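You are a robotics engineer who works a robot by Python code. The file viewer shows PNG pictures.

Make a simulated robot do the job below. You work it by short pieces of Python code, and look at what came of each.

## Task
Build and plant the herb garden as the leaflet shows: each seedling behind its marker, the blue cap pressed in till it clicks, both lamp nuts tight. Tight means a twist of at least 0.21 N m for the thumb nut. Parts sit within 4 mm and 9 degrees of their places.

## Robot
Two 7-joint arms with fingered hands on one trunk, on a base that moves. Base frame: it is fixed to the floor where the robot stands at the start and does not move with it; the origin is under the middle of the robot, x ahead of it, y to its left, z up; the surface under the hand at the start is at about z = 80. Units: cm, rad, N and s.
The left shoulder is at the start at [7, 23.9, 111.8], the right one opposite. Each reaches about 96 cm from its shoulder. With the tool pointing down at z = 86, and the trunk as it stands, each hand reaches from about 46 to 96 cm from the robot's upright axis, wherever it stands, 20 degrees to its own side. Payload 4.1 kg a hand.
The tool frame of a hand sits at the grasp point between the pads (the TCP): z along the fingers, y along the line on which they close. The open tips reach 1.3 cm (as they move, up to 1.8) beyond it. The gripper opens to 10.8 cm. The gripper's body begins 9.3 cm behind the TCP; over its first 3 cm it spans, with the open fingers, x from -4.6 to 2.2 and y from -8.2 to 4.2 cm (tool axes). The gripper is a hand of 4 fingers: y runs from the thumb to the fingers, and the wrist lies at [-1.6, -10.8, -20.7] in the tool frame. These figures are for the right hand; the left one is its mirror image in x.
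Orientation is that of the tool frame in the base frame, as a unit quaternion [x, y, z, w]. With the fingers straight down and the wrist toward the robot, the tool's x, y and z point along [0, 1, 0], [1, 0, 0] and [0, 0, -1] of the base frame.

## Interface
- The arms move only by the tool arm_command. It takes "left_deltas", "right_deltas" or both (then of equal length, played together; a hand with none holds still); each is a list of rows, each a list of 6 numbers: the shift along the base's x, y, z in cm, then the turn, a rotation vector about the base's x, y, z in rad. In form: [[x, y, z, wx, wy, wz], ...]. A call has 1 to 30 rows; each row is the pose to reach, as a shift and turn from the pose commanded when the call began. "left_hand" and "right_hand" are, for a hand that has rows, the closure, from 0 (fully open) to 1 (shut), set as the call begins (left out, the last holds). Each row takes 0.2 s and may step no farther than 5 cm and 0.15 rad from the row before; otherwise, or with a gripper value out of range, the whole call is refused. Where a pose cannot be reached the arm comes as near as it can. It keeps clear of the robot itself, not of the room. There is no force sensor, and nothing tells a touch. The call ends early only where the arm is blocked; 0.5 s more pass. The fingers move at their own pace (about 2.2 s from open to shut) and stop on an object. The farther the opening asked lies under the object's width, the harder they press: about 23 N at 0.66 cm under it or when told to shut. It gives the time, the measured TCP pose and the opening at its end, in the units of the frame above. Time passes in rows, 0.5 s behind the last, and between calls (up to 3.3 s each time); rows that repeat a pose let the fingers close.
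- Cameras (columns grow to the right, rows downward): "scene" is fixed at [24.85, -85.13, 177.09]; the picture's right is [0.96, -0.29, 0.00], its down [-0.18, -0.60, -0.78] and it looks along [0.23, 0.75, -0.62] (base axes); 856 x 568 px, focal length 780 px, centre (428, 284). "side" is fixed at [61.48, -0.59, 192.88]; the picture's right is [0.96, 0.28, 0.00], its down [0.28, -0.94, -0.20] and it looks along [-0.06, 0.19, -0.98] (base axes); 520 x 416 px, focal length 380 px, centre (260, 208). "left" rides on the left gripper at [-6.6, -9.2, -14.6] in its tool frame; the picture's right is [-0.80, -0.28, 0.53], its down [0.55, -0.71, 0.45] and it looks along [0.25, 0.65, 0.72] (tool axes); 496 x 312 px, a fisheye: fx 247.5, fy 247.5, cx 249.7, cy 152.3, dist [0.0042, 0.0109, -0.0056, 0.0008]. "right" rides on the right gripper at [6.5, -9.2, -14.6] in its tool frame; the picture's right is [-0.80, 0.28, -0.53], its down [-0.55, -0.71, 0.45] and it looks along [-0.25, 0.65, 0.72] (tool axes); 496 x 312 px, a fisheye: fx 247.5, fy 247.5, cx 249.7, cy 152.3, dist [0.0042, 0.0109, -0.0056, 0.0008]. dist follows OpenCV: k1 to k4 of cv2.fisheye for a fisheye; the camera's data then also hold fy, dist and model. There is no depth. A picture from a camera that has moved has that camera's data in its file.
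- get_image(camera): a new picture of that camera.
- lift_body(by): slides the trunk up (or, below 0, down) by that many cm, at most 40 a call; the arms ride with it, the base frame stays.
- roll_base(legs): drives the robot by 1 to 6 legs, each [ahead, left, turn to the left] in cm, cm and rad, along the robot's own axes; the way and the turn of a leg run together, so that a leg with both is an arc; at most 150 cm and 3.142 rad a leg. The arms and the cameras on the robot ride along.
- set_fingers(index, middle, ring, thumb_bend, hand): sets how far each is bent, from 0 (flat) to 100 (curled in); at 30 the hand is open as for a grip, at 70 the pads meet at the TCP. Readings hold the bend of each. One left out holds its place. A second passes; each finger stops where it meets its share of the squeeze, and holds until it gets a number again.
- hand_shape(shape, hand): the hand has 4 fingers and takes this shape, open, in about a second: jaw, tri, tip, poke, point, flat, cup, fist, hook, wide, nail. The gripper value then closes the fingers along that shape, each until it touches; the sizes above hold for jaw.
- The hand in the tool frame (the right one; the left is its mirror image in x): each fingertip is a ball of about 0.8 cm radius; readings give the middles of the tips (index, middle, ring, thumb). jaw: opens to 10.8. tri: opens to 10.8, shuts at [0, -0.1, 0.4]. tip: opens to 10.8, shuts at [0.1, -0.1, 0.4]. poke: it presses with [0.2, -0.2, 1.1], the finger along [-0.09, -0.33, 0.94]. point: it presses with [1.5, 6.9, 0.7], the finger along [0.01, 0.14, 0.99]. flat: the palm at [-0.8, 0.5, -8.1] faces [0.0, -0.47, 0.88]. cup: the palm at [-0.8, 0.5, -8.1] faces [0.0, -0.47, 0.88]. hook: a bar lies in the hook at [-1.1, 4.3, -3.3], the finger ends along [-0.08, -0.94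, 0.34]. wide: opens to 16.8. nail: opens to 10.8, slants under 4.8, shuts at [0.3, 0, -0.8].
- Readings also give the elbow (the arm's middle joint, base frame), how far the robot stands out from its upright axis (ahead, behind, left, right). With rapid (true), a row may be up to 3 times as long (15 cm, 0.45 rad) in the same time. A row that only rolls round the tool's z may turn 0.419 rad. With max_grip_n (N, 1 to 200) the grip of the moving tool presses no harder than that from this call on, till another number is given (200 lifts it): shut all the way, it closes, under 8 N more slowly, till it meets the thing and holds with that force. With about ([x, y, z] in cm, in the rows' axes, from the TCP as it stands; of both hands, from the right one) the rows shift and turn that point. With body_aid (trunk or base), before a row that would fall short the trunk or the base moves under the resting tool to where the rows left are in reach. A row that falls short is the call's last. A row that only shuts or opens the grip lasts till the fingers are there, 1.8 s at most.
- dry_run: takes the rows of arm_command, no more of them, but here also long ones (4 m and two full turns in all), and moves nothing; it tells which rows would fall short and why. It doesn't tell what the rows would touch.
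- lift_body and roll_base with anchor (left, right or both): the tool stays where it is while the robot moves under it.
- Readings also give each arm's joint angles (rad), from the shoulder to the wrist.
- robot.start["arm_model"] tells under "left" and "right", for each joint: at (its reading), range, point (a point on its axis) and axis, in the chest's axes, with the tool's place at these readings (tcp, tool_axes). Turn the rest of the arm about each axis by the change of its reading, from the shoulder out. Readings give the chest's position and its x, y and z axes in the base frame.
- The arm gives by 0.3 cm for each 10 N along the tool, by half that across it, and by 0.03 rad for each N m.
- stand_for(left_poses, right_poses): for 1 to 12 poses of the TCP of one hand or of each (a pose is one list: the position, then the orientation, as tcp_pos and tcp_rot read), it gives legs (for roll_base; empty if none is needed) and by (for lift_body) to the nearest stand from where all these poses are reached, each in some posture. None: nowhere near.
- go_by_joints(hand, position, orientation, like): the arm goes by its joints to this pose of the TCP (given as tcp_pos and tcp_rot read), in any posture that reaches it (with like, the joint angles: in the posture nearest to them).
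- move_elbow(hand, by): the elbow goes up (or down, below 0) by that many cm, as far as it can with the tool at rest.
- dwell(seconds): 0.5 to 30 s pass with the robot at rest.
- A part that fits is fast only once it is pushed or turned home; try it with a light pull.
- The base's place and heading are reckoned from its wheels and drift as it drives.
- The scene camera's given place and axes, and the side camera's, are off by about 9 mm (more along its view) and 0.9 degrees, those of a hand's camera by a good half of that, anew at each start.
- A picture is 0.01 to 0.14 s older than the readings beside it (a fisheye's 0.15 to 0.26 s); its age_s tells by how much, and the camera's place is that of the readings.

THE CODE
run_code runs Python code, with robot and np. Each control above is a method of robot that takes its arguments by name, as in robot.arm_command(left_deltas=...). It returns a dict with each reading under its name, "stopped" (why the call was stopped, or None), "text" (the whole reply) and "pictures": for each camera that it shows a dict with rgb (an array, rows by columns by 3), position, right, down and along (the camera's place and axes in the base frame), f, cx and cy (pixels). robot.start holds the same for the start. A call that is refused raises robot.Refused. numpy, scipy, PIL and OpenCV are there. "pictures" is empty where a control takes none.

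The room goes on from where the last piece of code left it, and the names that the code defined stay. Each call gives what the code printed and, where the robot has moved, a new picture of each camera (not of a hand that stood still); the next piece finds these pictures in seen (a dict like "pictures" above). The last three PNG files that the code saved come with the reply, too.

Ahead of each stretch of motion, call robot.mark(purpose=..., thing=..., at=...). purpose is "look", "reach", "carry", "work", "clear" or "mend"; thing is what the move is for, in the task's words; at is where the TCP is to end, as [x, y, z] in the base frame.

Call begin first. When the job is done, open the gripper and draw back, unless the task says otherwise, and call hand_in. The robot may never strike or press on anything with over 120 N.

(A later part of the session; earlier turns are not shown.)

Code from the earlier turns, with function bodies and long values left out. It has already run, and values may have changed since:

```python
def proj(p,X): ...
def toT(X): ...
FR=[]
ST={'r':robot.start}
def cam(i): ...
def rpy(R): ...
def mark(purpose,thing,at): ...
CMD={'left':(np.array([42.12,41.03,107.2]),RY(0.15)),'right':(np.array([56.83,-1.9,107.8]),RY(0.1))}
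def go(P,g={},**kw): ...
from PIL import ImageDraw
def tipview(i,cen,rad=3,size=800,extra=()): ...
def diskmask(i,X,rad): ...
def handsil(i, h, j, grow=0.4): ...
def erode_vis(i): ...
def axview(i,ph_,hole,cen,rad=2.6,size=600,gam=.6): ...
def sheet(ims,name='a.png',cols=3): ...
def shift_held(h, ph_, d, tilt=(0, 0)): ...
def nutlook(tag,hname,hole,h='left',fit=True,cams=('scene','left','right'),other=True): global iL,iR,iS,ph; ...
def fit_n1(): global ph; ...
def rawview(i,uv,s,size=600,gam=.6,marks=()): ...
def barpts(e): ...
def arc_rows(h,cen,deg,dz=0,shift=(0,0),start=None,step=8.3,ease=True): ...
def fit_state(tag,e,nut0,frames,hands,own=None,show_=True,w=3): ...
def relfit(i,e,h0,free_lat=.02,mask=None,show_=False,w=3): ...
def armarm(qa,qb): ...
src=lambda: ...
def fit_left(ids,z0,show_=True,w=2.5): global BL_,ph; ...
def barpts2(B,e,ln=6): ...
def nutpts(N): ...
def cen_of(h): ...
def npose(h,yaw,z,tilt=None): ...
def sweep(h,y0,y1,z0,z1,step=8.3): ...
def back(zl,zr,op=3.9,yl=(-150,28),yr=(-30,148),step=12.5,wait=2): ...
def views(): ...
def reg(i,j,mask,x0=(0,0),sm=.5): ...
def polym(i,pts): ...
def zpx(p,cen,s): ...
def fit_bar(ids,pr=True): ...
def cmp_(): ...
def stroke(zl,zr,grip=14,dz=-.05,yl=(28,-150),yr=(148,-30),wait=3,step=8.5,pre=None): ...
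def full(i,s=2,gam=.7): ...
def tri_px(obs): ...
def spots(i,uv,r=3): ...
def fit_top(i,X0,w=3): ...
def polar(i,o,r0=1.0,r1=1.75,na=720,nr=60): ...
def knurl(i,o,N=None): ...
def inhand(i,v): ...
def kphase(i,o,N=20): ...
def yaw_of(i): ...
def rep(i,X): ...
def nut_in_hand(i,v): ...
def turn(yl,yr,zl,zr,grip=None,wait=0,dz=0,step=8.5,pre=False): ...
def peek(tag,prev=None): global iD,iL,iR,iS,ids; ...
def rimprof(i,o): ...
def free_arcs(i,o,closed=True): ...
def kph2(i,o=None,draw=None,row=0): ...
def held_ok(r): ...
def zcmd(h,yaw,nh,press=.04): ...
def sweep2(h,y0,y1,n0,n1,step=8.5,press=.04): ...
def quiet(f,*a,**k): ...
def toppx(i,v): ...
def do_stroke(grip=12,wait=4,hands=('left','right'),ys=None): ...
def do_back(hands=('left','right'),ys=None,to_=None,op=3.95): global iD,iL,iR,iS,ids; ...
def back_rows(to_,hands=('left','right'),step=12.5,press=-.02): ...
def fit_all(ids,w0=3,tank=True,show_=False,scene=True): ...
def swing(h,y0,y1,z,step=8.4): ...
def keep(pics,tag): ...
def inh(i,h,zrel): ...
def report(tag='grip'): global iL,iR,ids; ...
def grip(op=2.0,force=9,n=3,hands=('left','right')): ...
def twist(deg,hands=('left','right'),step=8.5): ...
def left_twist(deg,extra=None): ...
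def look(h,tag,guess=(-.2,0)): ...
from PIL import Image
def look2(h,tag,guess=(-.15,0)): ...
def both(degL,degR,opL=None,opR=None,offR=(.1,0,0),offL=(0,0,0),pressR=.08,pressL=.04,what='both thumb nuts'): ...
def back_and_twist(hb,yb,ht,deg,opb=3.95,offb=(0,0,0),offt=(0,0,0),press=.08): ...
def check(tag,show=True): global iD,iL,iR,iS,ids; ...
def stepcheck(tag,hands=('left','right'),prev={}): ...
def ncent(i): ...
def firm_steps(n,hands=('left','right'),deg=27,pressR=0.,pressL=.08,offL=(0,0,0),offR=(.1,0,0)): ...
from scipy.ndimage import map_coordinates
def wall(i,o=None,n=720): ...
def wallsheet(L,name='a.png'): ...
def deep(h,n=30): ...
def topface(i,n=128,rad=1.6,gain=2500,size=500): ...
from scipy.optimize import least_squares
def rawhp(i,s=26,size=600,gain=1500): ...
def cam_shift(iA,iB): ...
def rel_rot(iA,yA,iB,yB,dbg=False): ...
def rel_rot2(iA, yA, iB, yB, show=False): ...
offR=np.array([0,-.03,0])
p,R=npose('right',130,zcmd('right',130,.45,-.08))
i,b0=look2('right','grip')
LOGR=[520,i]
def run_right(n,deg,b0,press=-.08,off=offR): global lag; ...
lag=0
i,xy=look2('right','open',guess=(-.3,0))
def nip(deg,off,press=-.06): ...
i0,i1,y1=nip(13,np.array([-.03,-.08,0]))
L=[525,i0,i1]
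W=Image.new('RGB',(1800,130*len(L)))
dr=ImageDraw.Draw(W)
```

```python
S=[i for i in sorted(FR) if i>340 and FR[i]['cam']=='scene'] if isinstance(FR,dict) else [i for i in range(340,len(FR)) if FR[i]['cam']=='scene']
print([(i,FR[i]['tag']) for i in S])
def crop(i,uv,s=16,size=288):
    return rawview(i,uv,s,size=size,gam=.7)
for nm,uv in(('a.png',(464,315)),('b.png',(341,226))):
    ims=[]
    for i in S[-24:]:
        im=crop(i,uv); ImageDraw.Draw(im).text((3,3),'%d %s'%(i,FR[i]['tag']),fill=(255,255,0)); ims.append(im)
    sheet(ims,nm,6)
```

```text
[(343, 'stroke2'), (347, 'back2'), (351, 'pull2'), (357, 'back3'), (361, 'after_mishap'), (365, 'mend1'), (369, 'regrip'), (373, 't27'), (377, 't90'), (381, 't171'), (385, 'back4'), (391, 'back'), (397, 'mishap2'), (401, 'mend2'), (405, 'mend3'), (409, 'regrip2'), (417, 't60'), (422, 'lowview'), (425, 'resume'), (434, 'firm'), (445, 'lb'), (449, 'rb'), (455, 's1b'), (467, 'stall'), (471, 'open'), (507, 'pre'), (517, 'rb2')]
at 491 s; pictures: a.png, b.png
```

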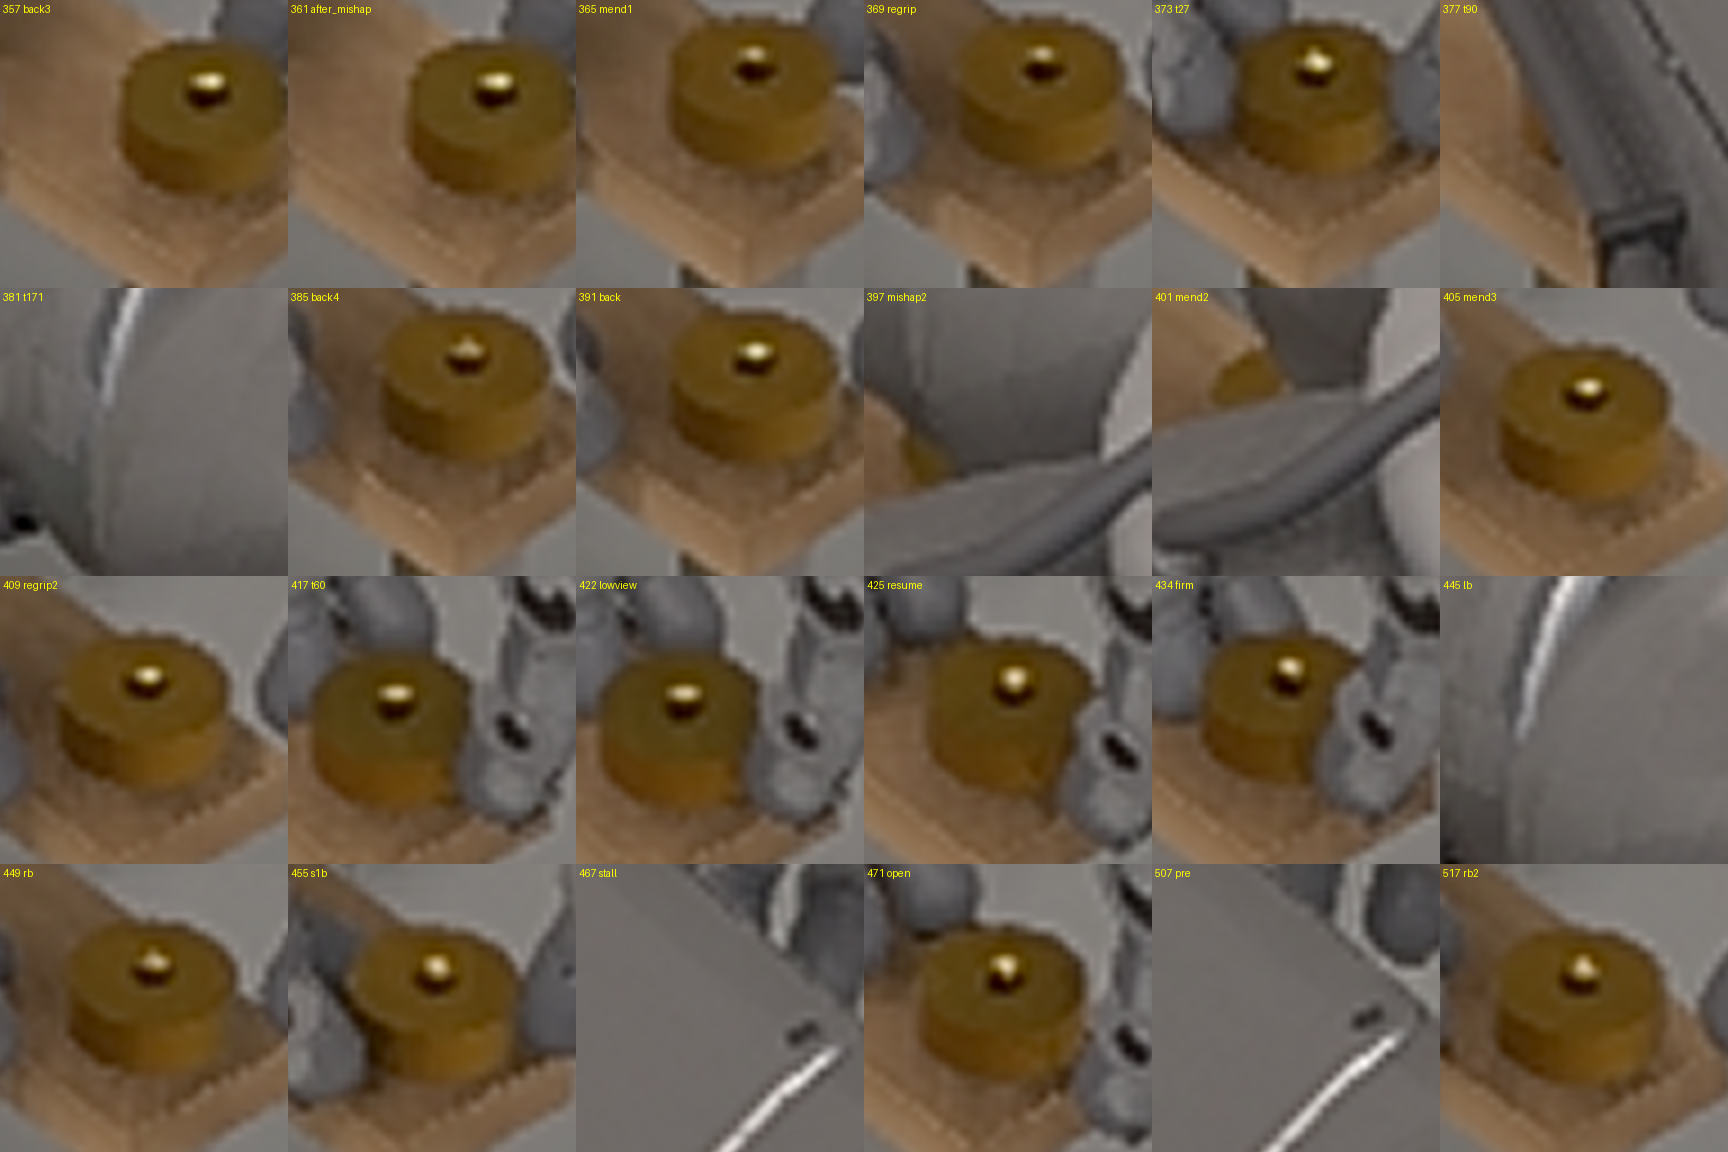

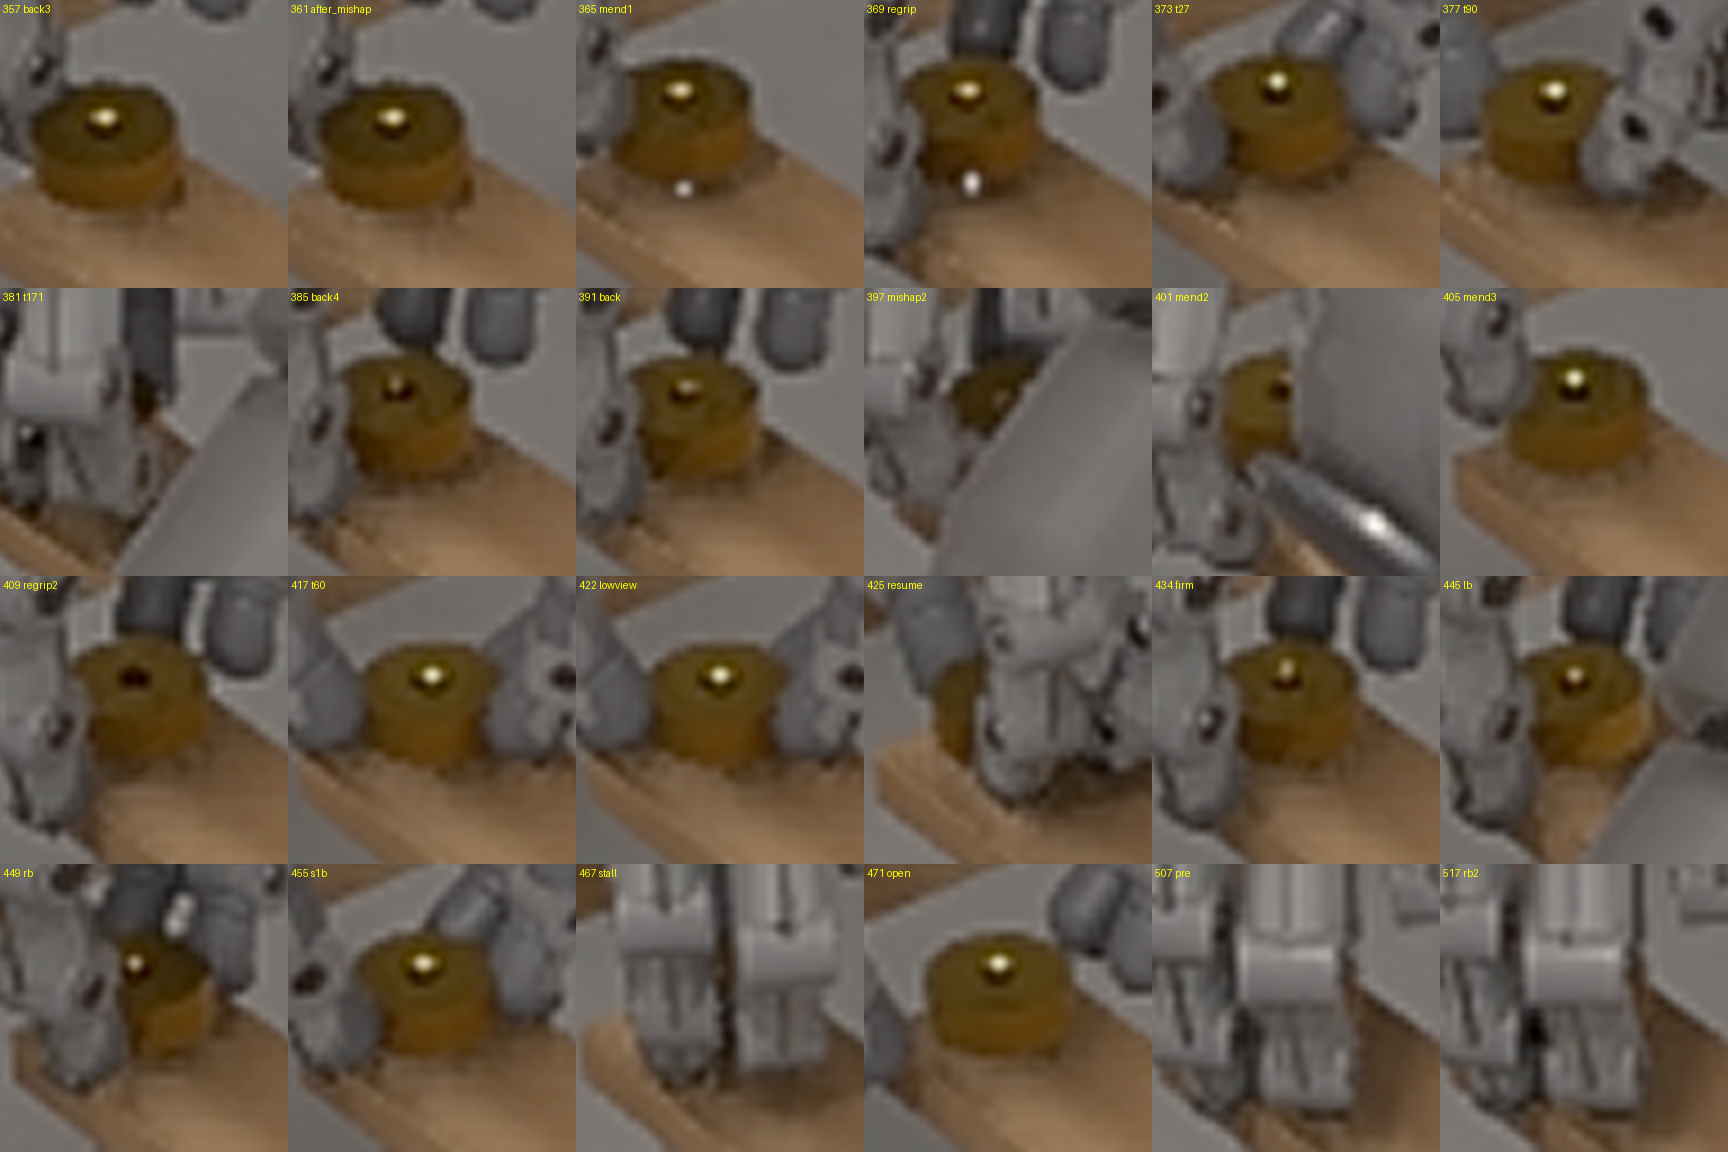

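```python
def patch(i,c,s=22,k=4):
    g=np.arange(-s*k,s*k+1)/k; X,Y=np.meshgrid(g+c[0],g+c[1]); im=FR[i]['rgb'].astype(float)
    return np.stack([map_coordinates(im[...,q],[Y,X],order=3) for q in range(3)],-1),X-c[0],Y-c[1]
def reg(i,c0,ref,mask,feat):
    F0=feat(ref)
    def res(p):
        F=feat(patch(i,c0+p)[0]); a=F[mask]; b=F0[mask]; A=np.c_[a,np.ones(len(a))]; w=np.linalg.lstsq(A,b,rcond=None)[0]; return A@w-b
    s=least_squares(res,np.zeros(2),diff_step=None,x_scale=1,jac='3-point'); return c0+s.x,np.sqrt(np.mean(s.fun**2))
fb=lambda P:(P[...,2]+8)/(P[...,0]+8); fl=lambda P:np.log(P.sum(-1)+20)
cref=np.array([464.,315.]); ref,X,Y=patch(449,cref)
ec=np.hypot(X/9.3,(Y+1)/8.3); mn=(ec>.72)&(ec<1.25); stud=np.hypot(X-.7,(Y+4.3))<3.6
mb=(Y>9.5)&(Y<20)&(X>-12)&(X<14)&(ec>1.4)
G={357:(470,313),365:(467,309),369:(467,309),385:(467,309.5),391:(467,309.5),405:(464,314),409:(464,314),449:(464,315),455:(464,315),471:(464,315.5),517:(464,316),425:(464,315)}
for i,g in G.items():
    g=np.array(g,float); cn,e1=reg(i,g,ref,mn&((X<4)|(i not in(425,471,357))),fb); cb,e2=reg(i,cn,ref,mb,fb)
    P,_,_=patch(i,cn); L=P[...,:2].sum(-1); top=np.median(L[(np.hypot((X-.7)/7,(Y+3.3)/4.3)<1)&~stud]); w=np.clip(L-top-15,0,None)*stud; d=np.clip(top-L-8,0,None)*stud
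    print(i,FR[i]['tag'],'nut',cn.round(2),'e %.3f'%e1,'nut-bar',(cn-cb).round(2),'e %.3f'%e2,'hi y %.2f'%((w*Y).sum()/w.sum()),'dark y %.2f'%((d*Y).sum()/d.sum()))
vis=np.clip(ref*1.5,0,255); vis[mn]=vis[mn]*.7+[0,60,0]; vis[mb]=vis[mb]*.7+[0,0,70]; vis[stud]=vis[stud]*.7+[60,0,0]; Image.fromarray(vis.astype('u1')).resize((531,531)).save('a.png')
c=cam(449); print('px per cm of height',proj(c,np.array([48.1,-25.5,102.5]))-proj(c,np.array([48.1,-25.5,103.5])))
```

```text
357 back3 nut [469.69 313.25] e 0.054 nut-bar [-0.04 -0.76] e 0.028 hi y -5.27 dark y -3.44
365 mend1 nut [467.04 310.62] e 0.055 nut-bar [-0.29 -1.14] e 0.021 hi y -5.65 dark y -3.62
369 regrip nut [466.83 310.61] e 0.049 nut-bar [-0.5  -1.11] e 0.023 hi y -5.66 dark y -3.62
385 back4 nut [466.89 310.98] e 0.038 nut-bar [-0.5  -0.81] e 0.027 hi y -5.26 dark y -3.42
391 back nut [466.83 311.19] e 0.035 nut-bar [-0.58 -0.63] e 0.024 hi y -5.23 dark y -3.59
405 mend3 nut [463.23 315.15] e 0.035 nut-bar [ 0.3  -1.27] e 0.019 hi y -5.19 dark y -3.69
409 regrip2 nut [463.22 315.15] e 0.039 nut-bar [ 0.23 -1.24] e 0.018 hi y -5.19 dark y -3.62
449 rb nut [464. 315.] e 0.000 nut-bar [0. 0.] e 0.000 hi y -5.19 dark y -3.48
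455 s1b nut [464.27 315.59] e 0.095 nut-bar [ 1.93 -0.5 ] e 0.027 hi y -5.28 dark y -3.29
471 open nut [462.88 315.82] e 0.051 nut-bar [ 1.4  -0.54] e 0.061 hi y -5.62 dark y -3.52
517 rb2 nut [462.81 315.94] e 0.037 nut-bar [0.12 0.35] e 0.019 hi y -5.42 dark y -3.47
425 resume nut [463.55 315.72] e 0.045 nut-bar [ 0.7  -1.56] e 0.067 hi y -5.44 dark y -3.42
px per cm of height [-0.22  5.2 ]
at 491 s; pictures: a.png
```

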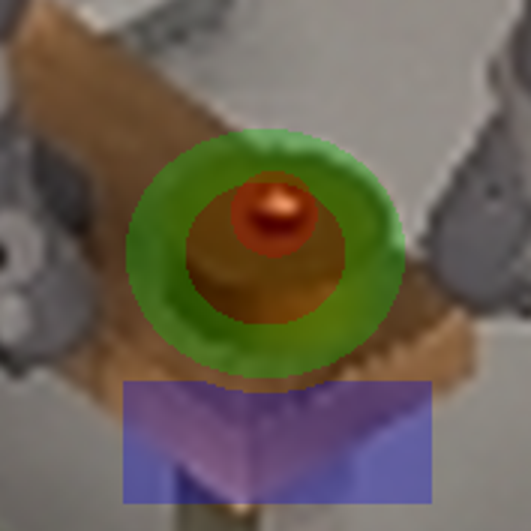

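```python
LOGR=[526,527]; lag=.4; off=np.array([-.03,-.08,0]); b0=np.array([-.18,.02])
run_right(3,25,b0,press=-.06,off=off)
for a in [(497,36,LOGR[2],23),(506,26,LOGR[2],23)]: rel_rot2(*a)
```

```text
nip 528 right yaw 23.1 (err 0.18) err [-0.06  0.4   0.13] open 1.68 tips [[1.05, 1.27], [-0.94, 1.72], [-0.13, -1.83]] in hand [[-0.16, -0.25], [-0.16, -0.25], [-0.17, -0.25]] z -1.04 rms 1.3 knurl (6.8, 0.009, 0.008)
527(48)->528(23) extra rot [-0.08  0.13  0.57] +-0.07 move [-0.13  1.69  0.04] n 63 med 0.12
   lag 0.97
stop
497(36)->528(23) extra rot [0.   0.03 1.01] +-0.04 move [-0.08  0.91  0.15] n 135 med 0.11
506(26)->528(23) extra rot [0.22 0.08 1.05] +-0.03 move [-0.04  0.42  0.26] n 236 med 0.08
at 493 s; pictures: scene, right, side, a.png, b.png
```

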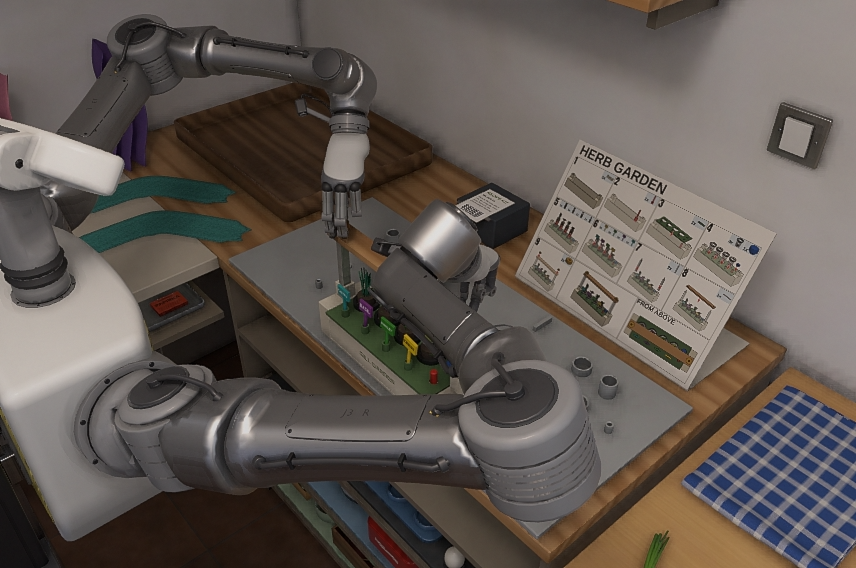

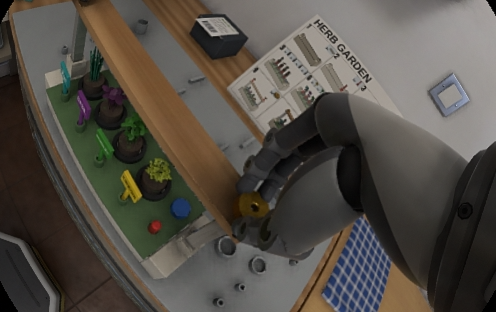

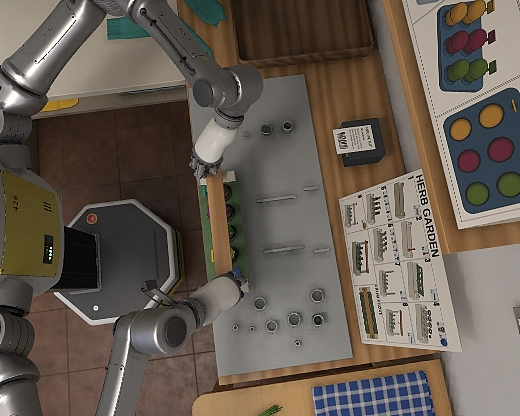

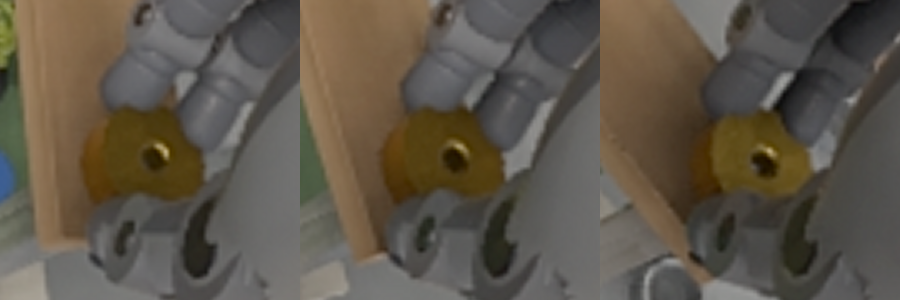

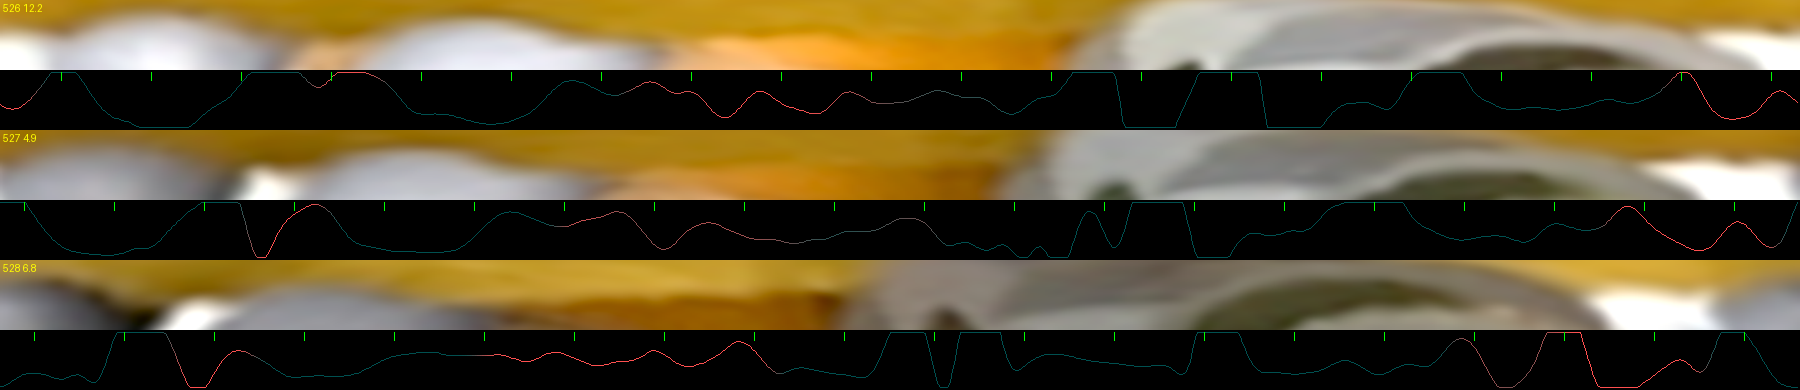

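```python
mark('reach','first thumb nut (re-centre the grip)',CMD['right'][0])
quiet(go,{'right':[CMD['right']]},{'right':1-3.8/10.8})
iO1,xy=look2('right','open',guess=(-.3,0)); rel_rot2(iO1,23,528,23)
check('ropen',show=False)
W=Image.new('RGB',(1800,130*2)); dr=ImageDraw.Draw(W)
for r_,k in enumerate((525,iO1)): kph2(k,draw=(W,dr),row=r_)
W.save('b.png'); sheet([rawview(k,(250,203),45,size=400,gam=.7) for k in (506,iO1)],'a.png',3)
```

```text
open 529 right yaw 22.9 (err -0.07) err [0.05 0.06 0.12] open 4.03 tips [[0.9, 2.7], [-0.94, 2.72], [-0.22, -2.81]] in hand [[-0.09, 0.02], [-0.66, -0.25], [-0.1, 0.01]] z -1.07 rms 1.0 knurl (7.7, 0.011, 0.003)
529(23)->528(23) extra rot [-0.08 -0.06  0.98] +-0.01 move [-0.    0.26 -0.01] n 258 med 0.10
  ropen 532 left yaw -132.6 (-0.03) err [-0.05 -0.05 -0.07] open 3.77 tips [[-0.94, 2.67], [1.01, 2.71], [0.19, -2.57]] 
     nut-hole [0.02 0.04 0.65] in hand [-0.29 -0.08 -0.7 ] hole [ 48.25   5.81 102.47] phase (12.4, 0.009, 0.002)
  ropen 533 right yaw 22.8 (-0.07) err [0.05 0.06 0.12] open 4.03 tips [[0.9, 2.7], [-0.94, 2.72], [-0.22, -2.81]] 
     nut-hole [-0.21 -0.07  0.61] in hand [-0.24  0.11 -0.86] hole [ 48.08 -25.42 102.55] phase (7.7, 0.011, 0.003)
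  tank [48.05 -9.98] -0.2 t 494.0
at 494 s; pictures: scene, right, side, b.png, a.png
```

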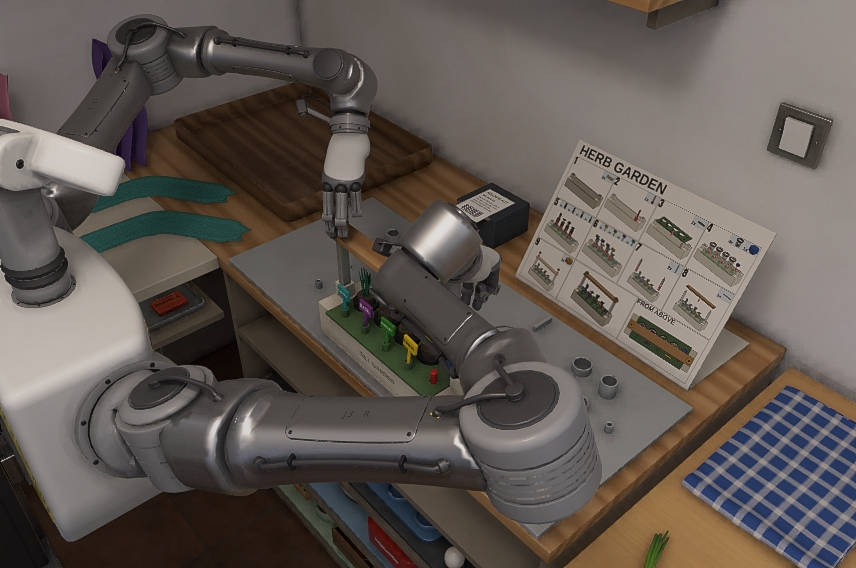

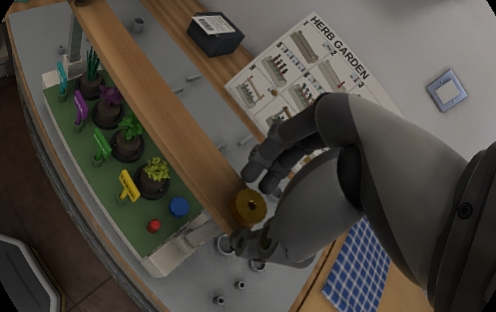

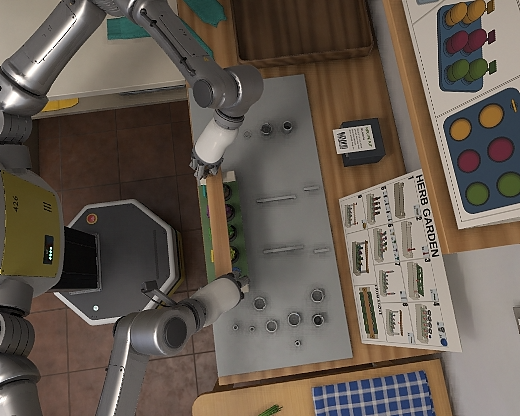

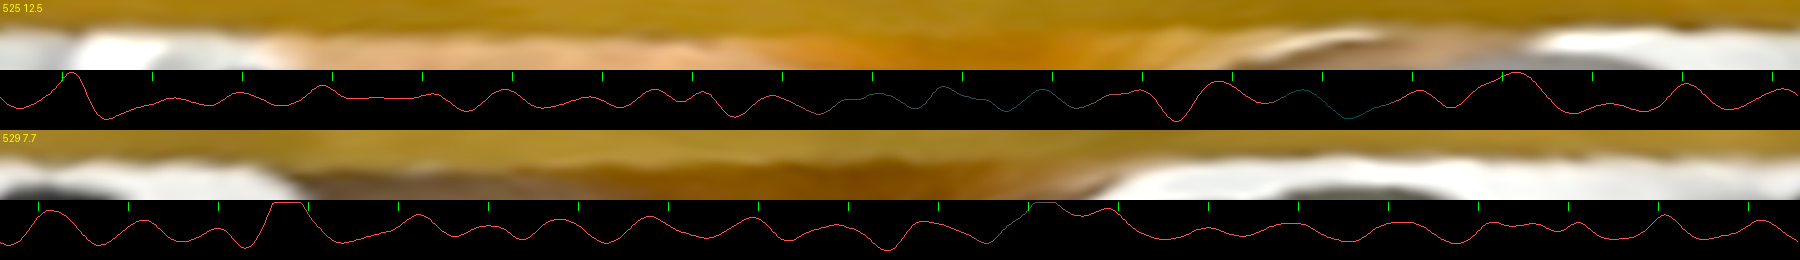

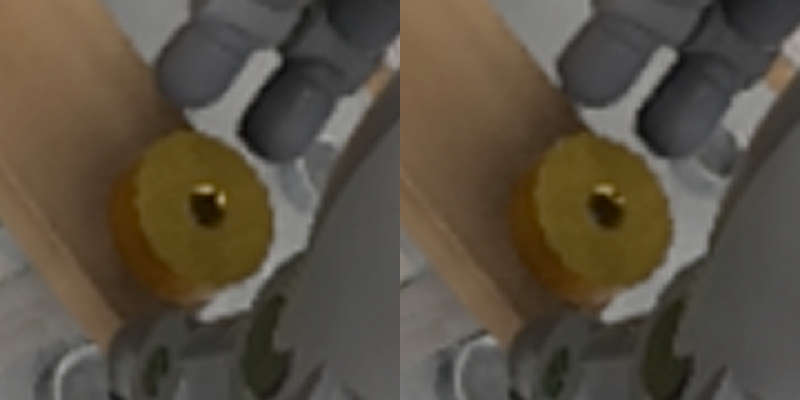

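```python
off=np.array([-.03,-.03,0])
i0,i1,y1=nip(12,off,press=-.03)
L=[iO1,i0,i1]
W=Image.new('RGB',(1800,130*len(L))); dr=ImageDraw.Draw(W)
for r_,k in enumerate(L): kph2(k,draw=(W,dr),row=r_)
W.save('b.png'); sheet([rawview(k,(250,203),45,size=400,gam=.7) for k in L],'a.png',3)
z=rel_rot2(512,13,i1,y1)
```

```text
grip 534 right yaw 22.9 (err -0.07) err [0.07 0.04 0.1 ] open 2.19 tips [[0.9, 1.57], [-1.03, 1.73], [-0.09, -2.05]] in hand [[-0.18, -0.02], [-0.18, -0.02], [-0.18, -0.01]] z -1.03 rms 1.3 knurl (6.1, 0.017, 0.009)
  nip 535 right yaw 11.0 (err -0.03) err [-0.07  0.19  0.15] open 2.03 tips [[0.96, 1.49], [-1.03, 1.73], [-0.06, -1.96]] in hand [[-0.13, -0.07], [-0.12, -0.07], [-0.12, -0.07]] z -1.00 rms 1.7 knurl (7.0, 0.012, 0.005)
534(23)->535(11) extra rot [-0.03 -0.02  0.51] +-0.05 move [0.26 0.87 0.01] n 151 med 0.09
512(13)->535(11) extra rot [ 0.12 -0.07  0.66] +-0.02 move [0.16 0.28 0.2 ] n 240 med 0.07
at 497 s; pictures: scene, right, side, b.png, a.png
```

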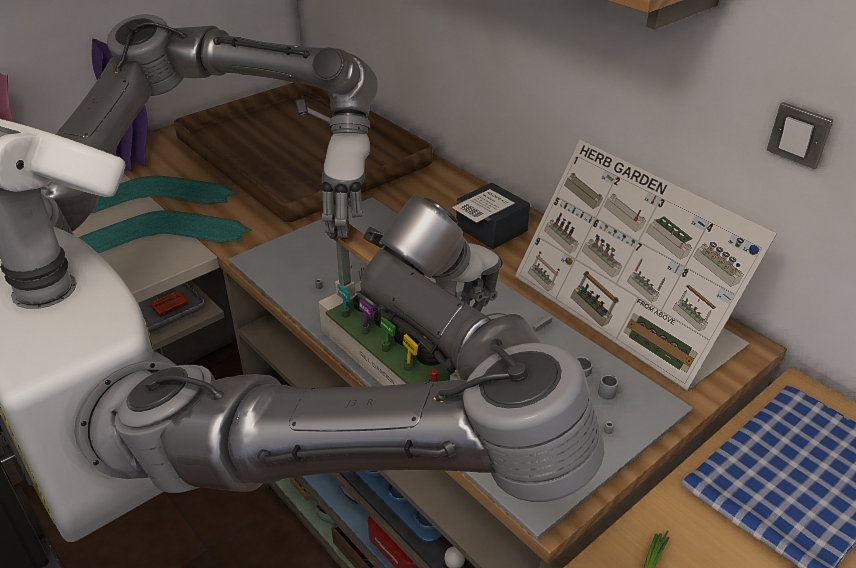

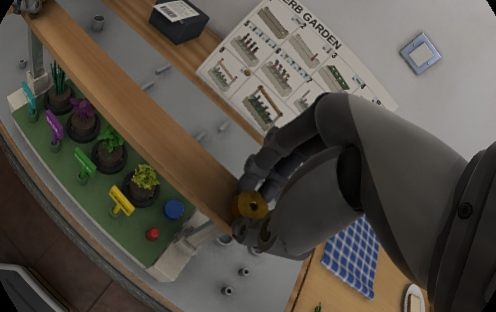

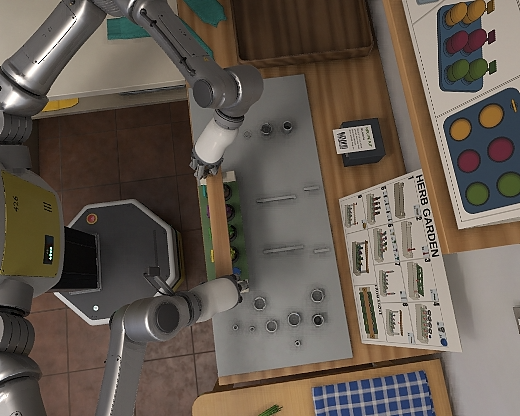

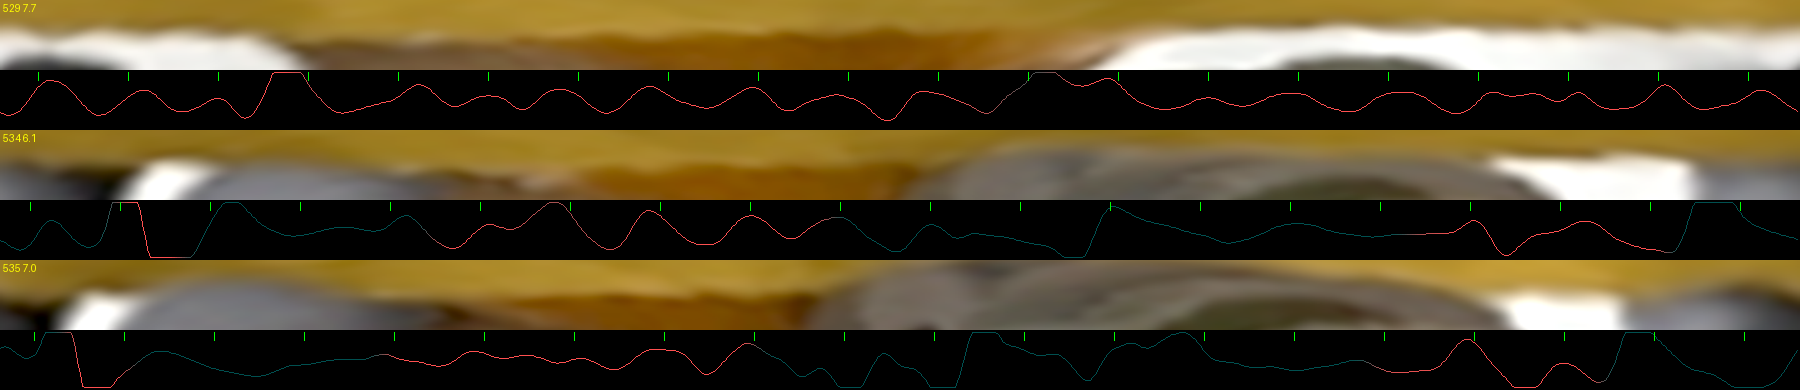

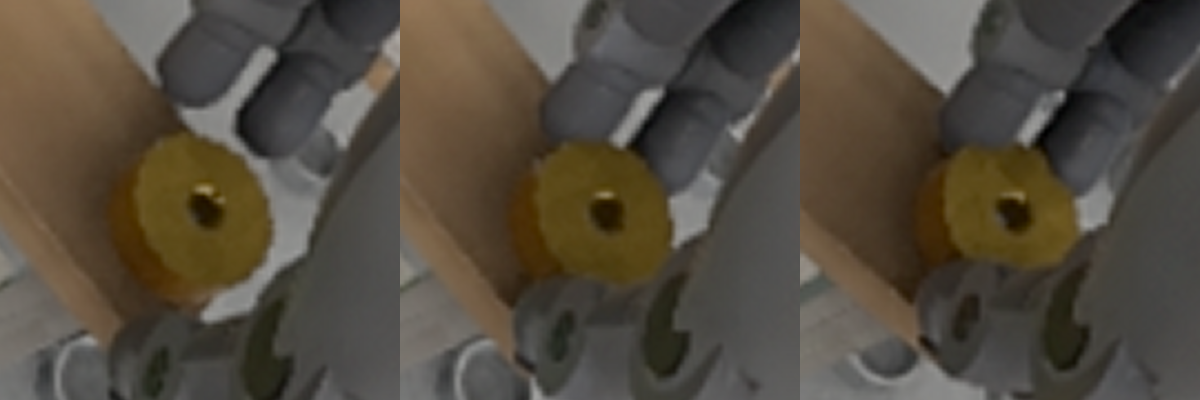

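```python
both(None,10,pressR=-.03,offR=off,what='first thumb nut (check that it is tight)')
i2,b2=look2('right','nip'); z=rel_rot2(i1,11,i2,1); z=rel_rot2(513,0,i2,1)
L=[iO1,i1,i2]
W=Image.new('RGB',(1800,130*len(L))); dr=ImageDraw.Draw(W)
for r_,k in enumerate(L): kph2(k,draw=(W,dr),row=r_)
W.save('b.png'); sheet([rawview(k,(250,203),45,size=400,gam=.7) for k in L],'a.png',3)
```

```text
nip 536 right yaw 1.3 (err 0.32) err [-0.07  0.19  0.08] open 1.93 tips [[0.92, 1.43], [-1.03, 1.73], [-0.07, -1.8]] in hand [[-0.09, -0.06], [-0.09, -0.07], [-0.08, -0.06]] z -0.93 rms 1.1 knurl (6.6, 0.014, 0.008)
535(11)->536(1) extra rot [0.05 0.16 0.07] +-0.06 move [0.26 0.65 0.  ] n 154 med 0.10
513(0)->536(1) extra rot [0.19 0.23 0.37] +-0.01 move [-0.11  0.07  0.12] n 255 med 0.08
at 498 s; pictures: scene, right, side, b.png, a.png
```

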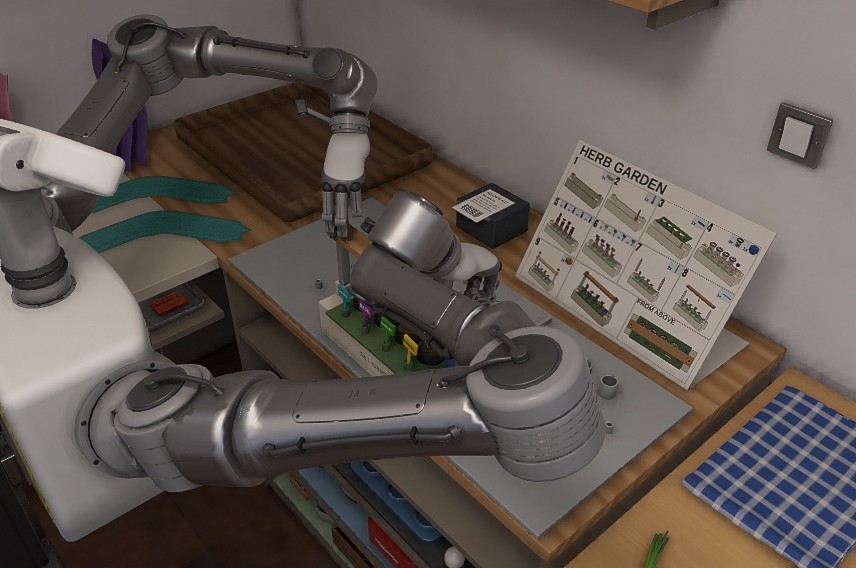

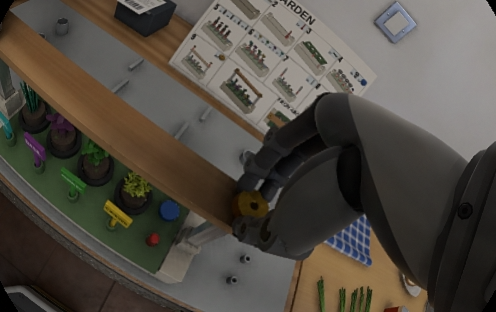

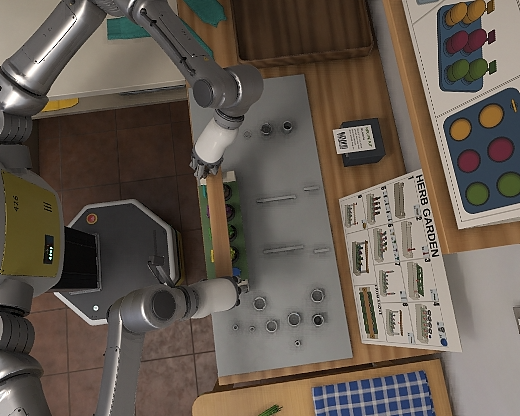

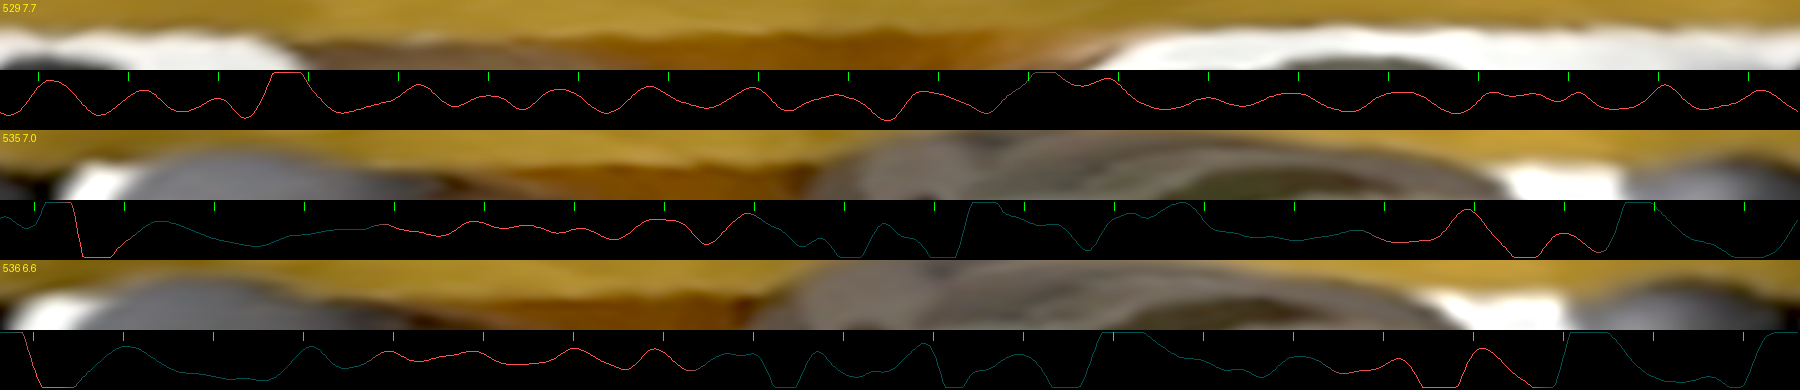

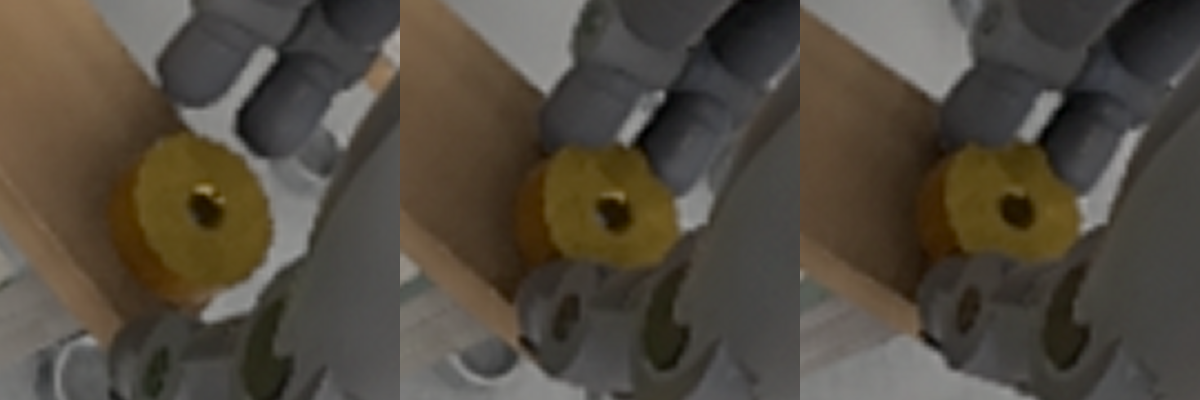

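```python
mark('clear','first thumb nut',CMD['right'][0])
quiet(go,{'right':[CMD['right']]},{'right':1-3.9/10.8})
iO2,xy=look2('right','open',guess=(-.25,0)); z=rel_rot2(iO2,1,536,1)
r=ST['r']; print('chest',toT(np.array(r['chest position'])),{h:(toT(np.array(r[h+'_elbow'])).round(1),r[h+'_joint angles']) for h in('left','right')})
```

```text
open 537 right yaw 0.8 (err -0.26) err [-0.01  0.17  0.14] open 3.81 tips [[0.97, 2.74], [-0.84, 2.67], [-0.16, -2.69]] in hand [[-0.11, -0.05], [-0.66, -0.24], [-0.1, -0.05]] z -0.98 rms 1.2 knurl (8.7, 0.008, 0.004)
537(1)->536(1) extra rot [ 0.11 -0.11  0.72] +-0.01 move [-0.07 -0.02 -0.09] n 251 med 0.10
chest [ -5.42  -6.6  112.69] {'left': (array([ 33.2,  37.4, 127.7]), [1.744, 1.038, -1.41, 1.728, 2.555, -1.379, -1.344]), 'right': (array([ 24.3, -59.1, 128.4]), [1.751, 1.37, -1.548, 2.512, 1.101, -1.276, 1.632])}
at 499 s; pictures: scene, right, side
```

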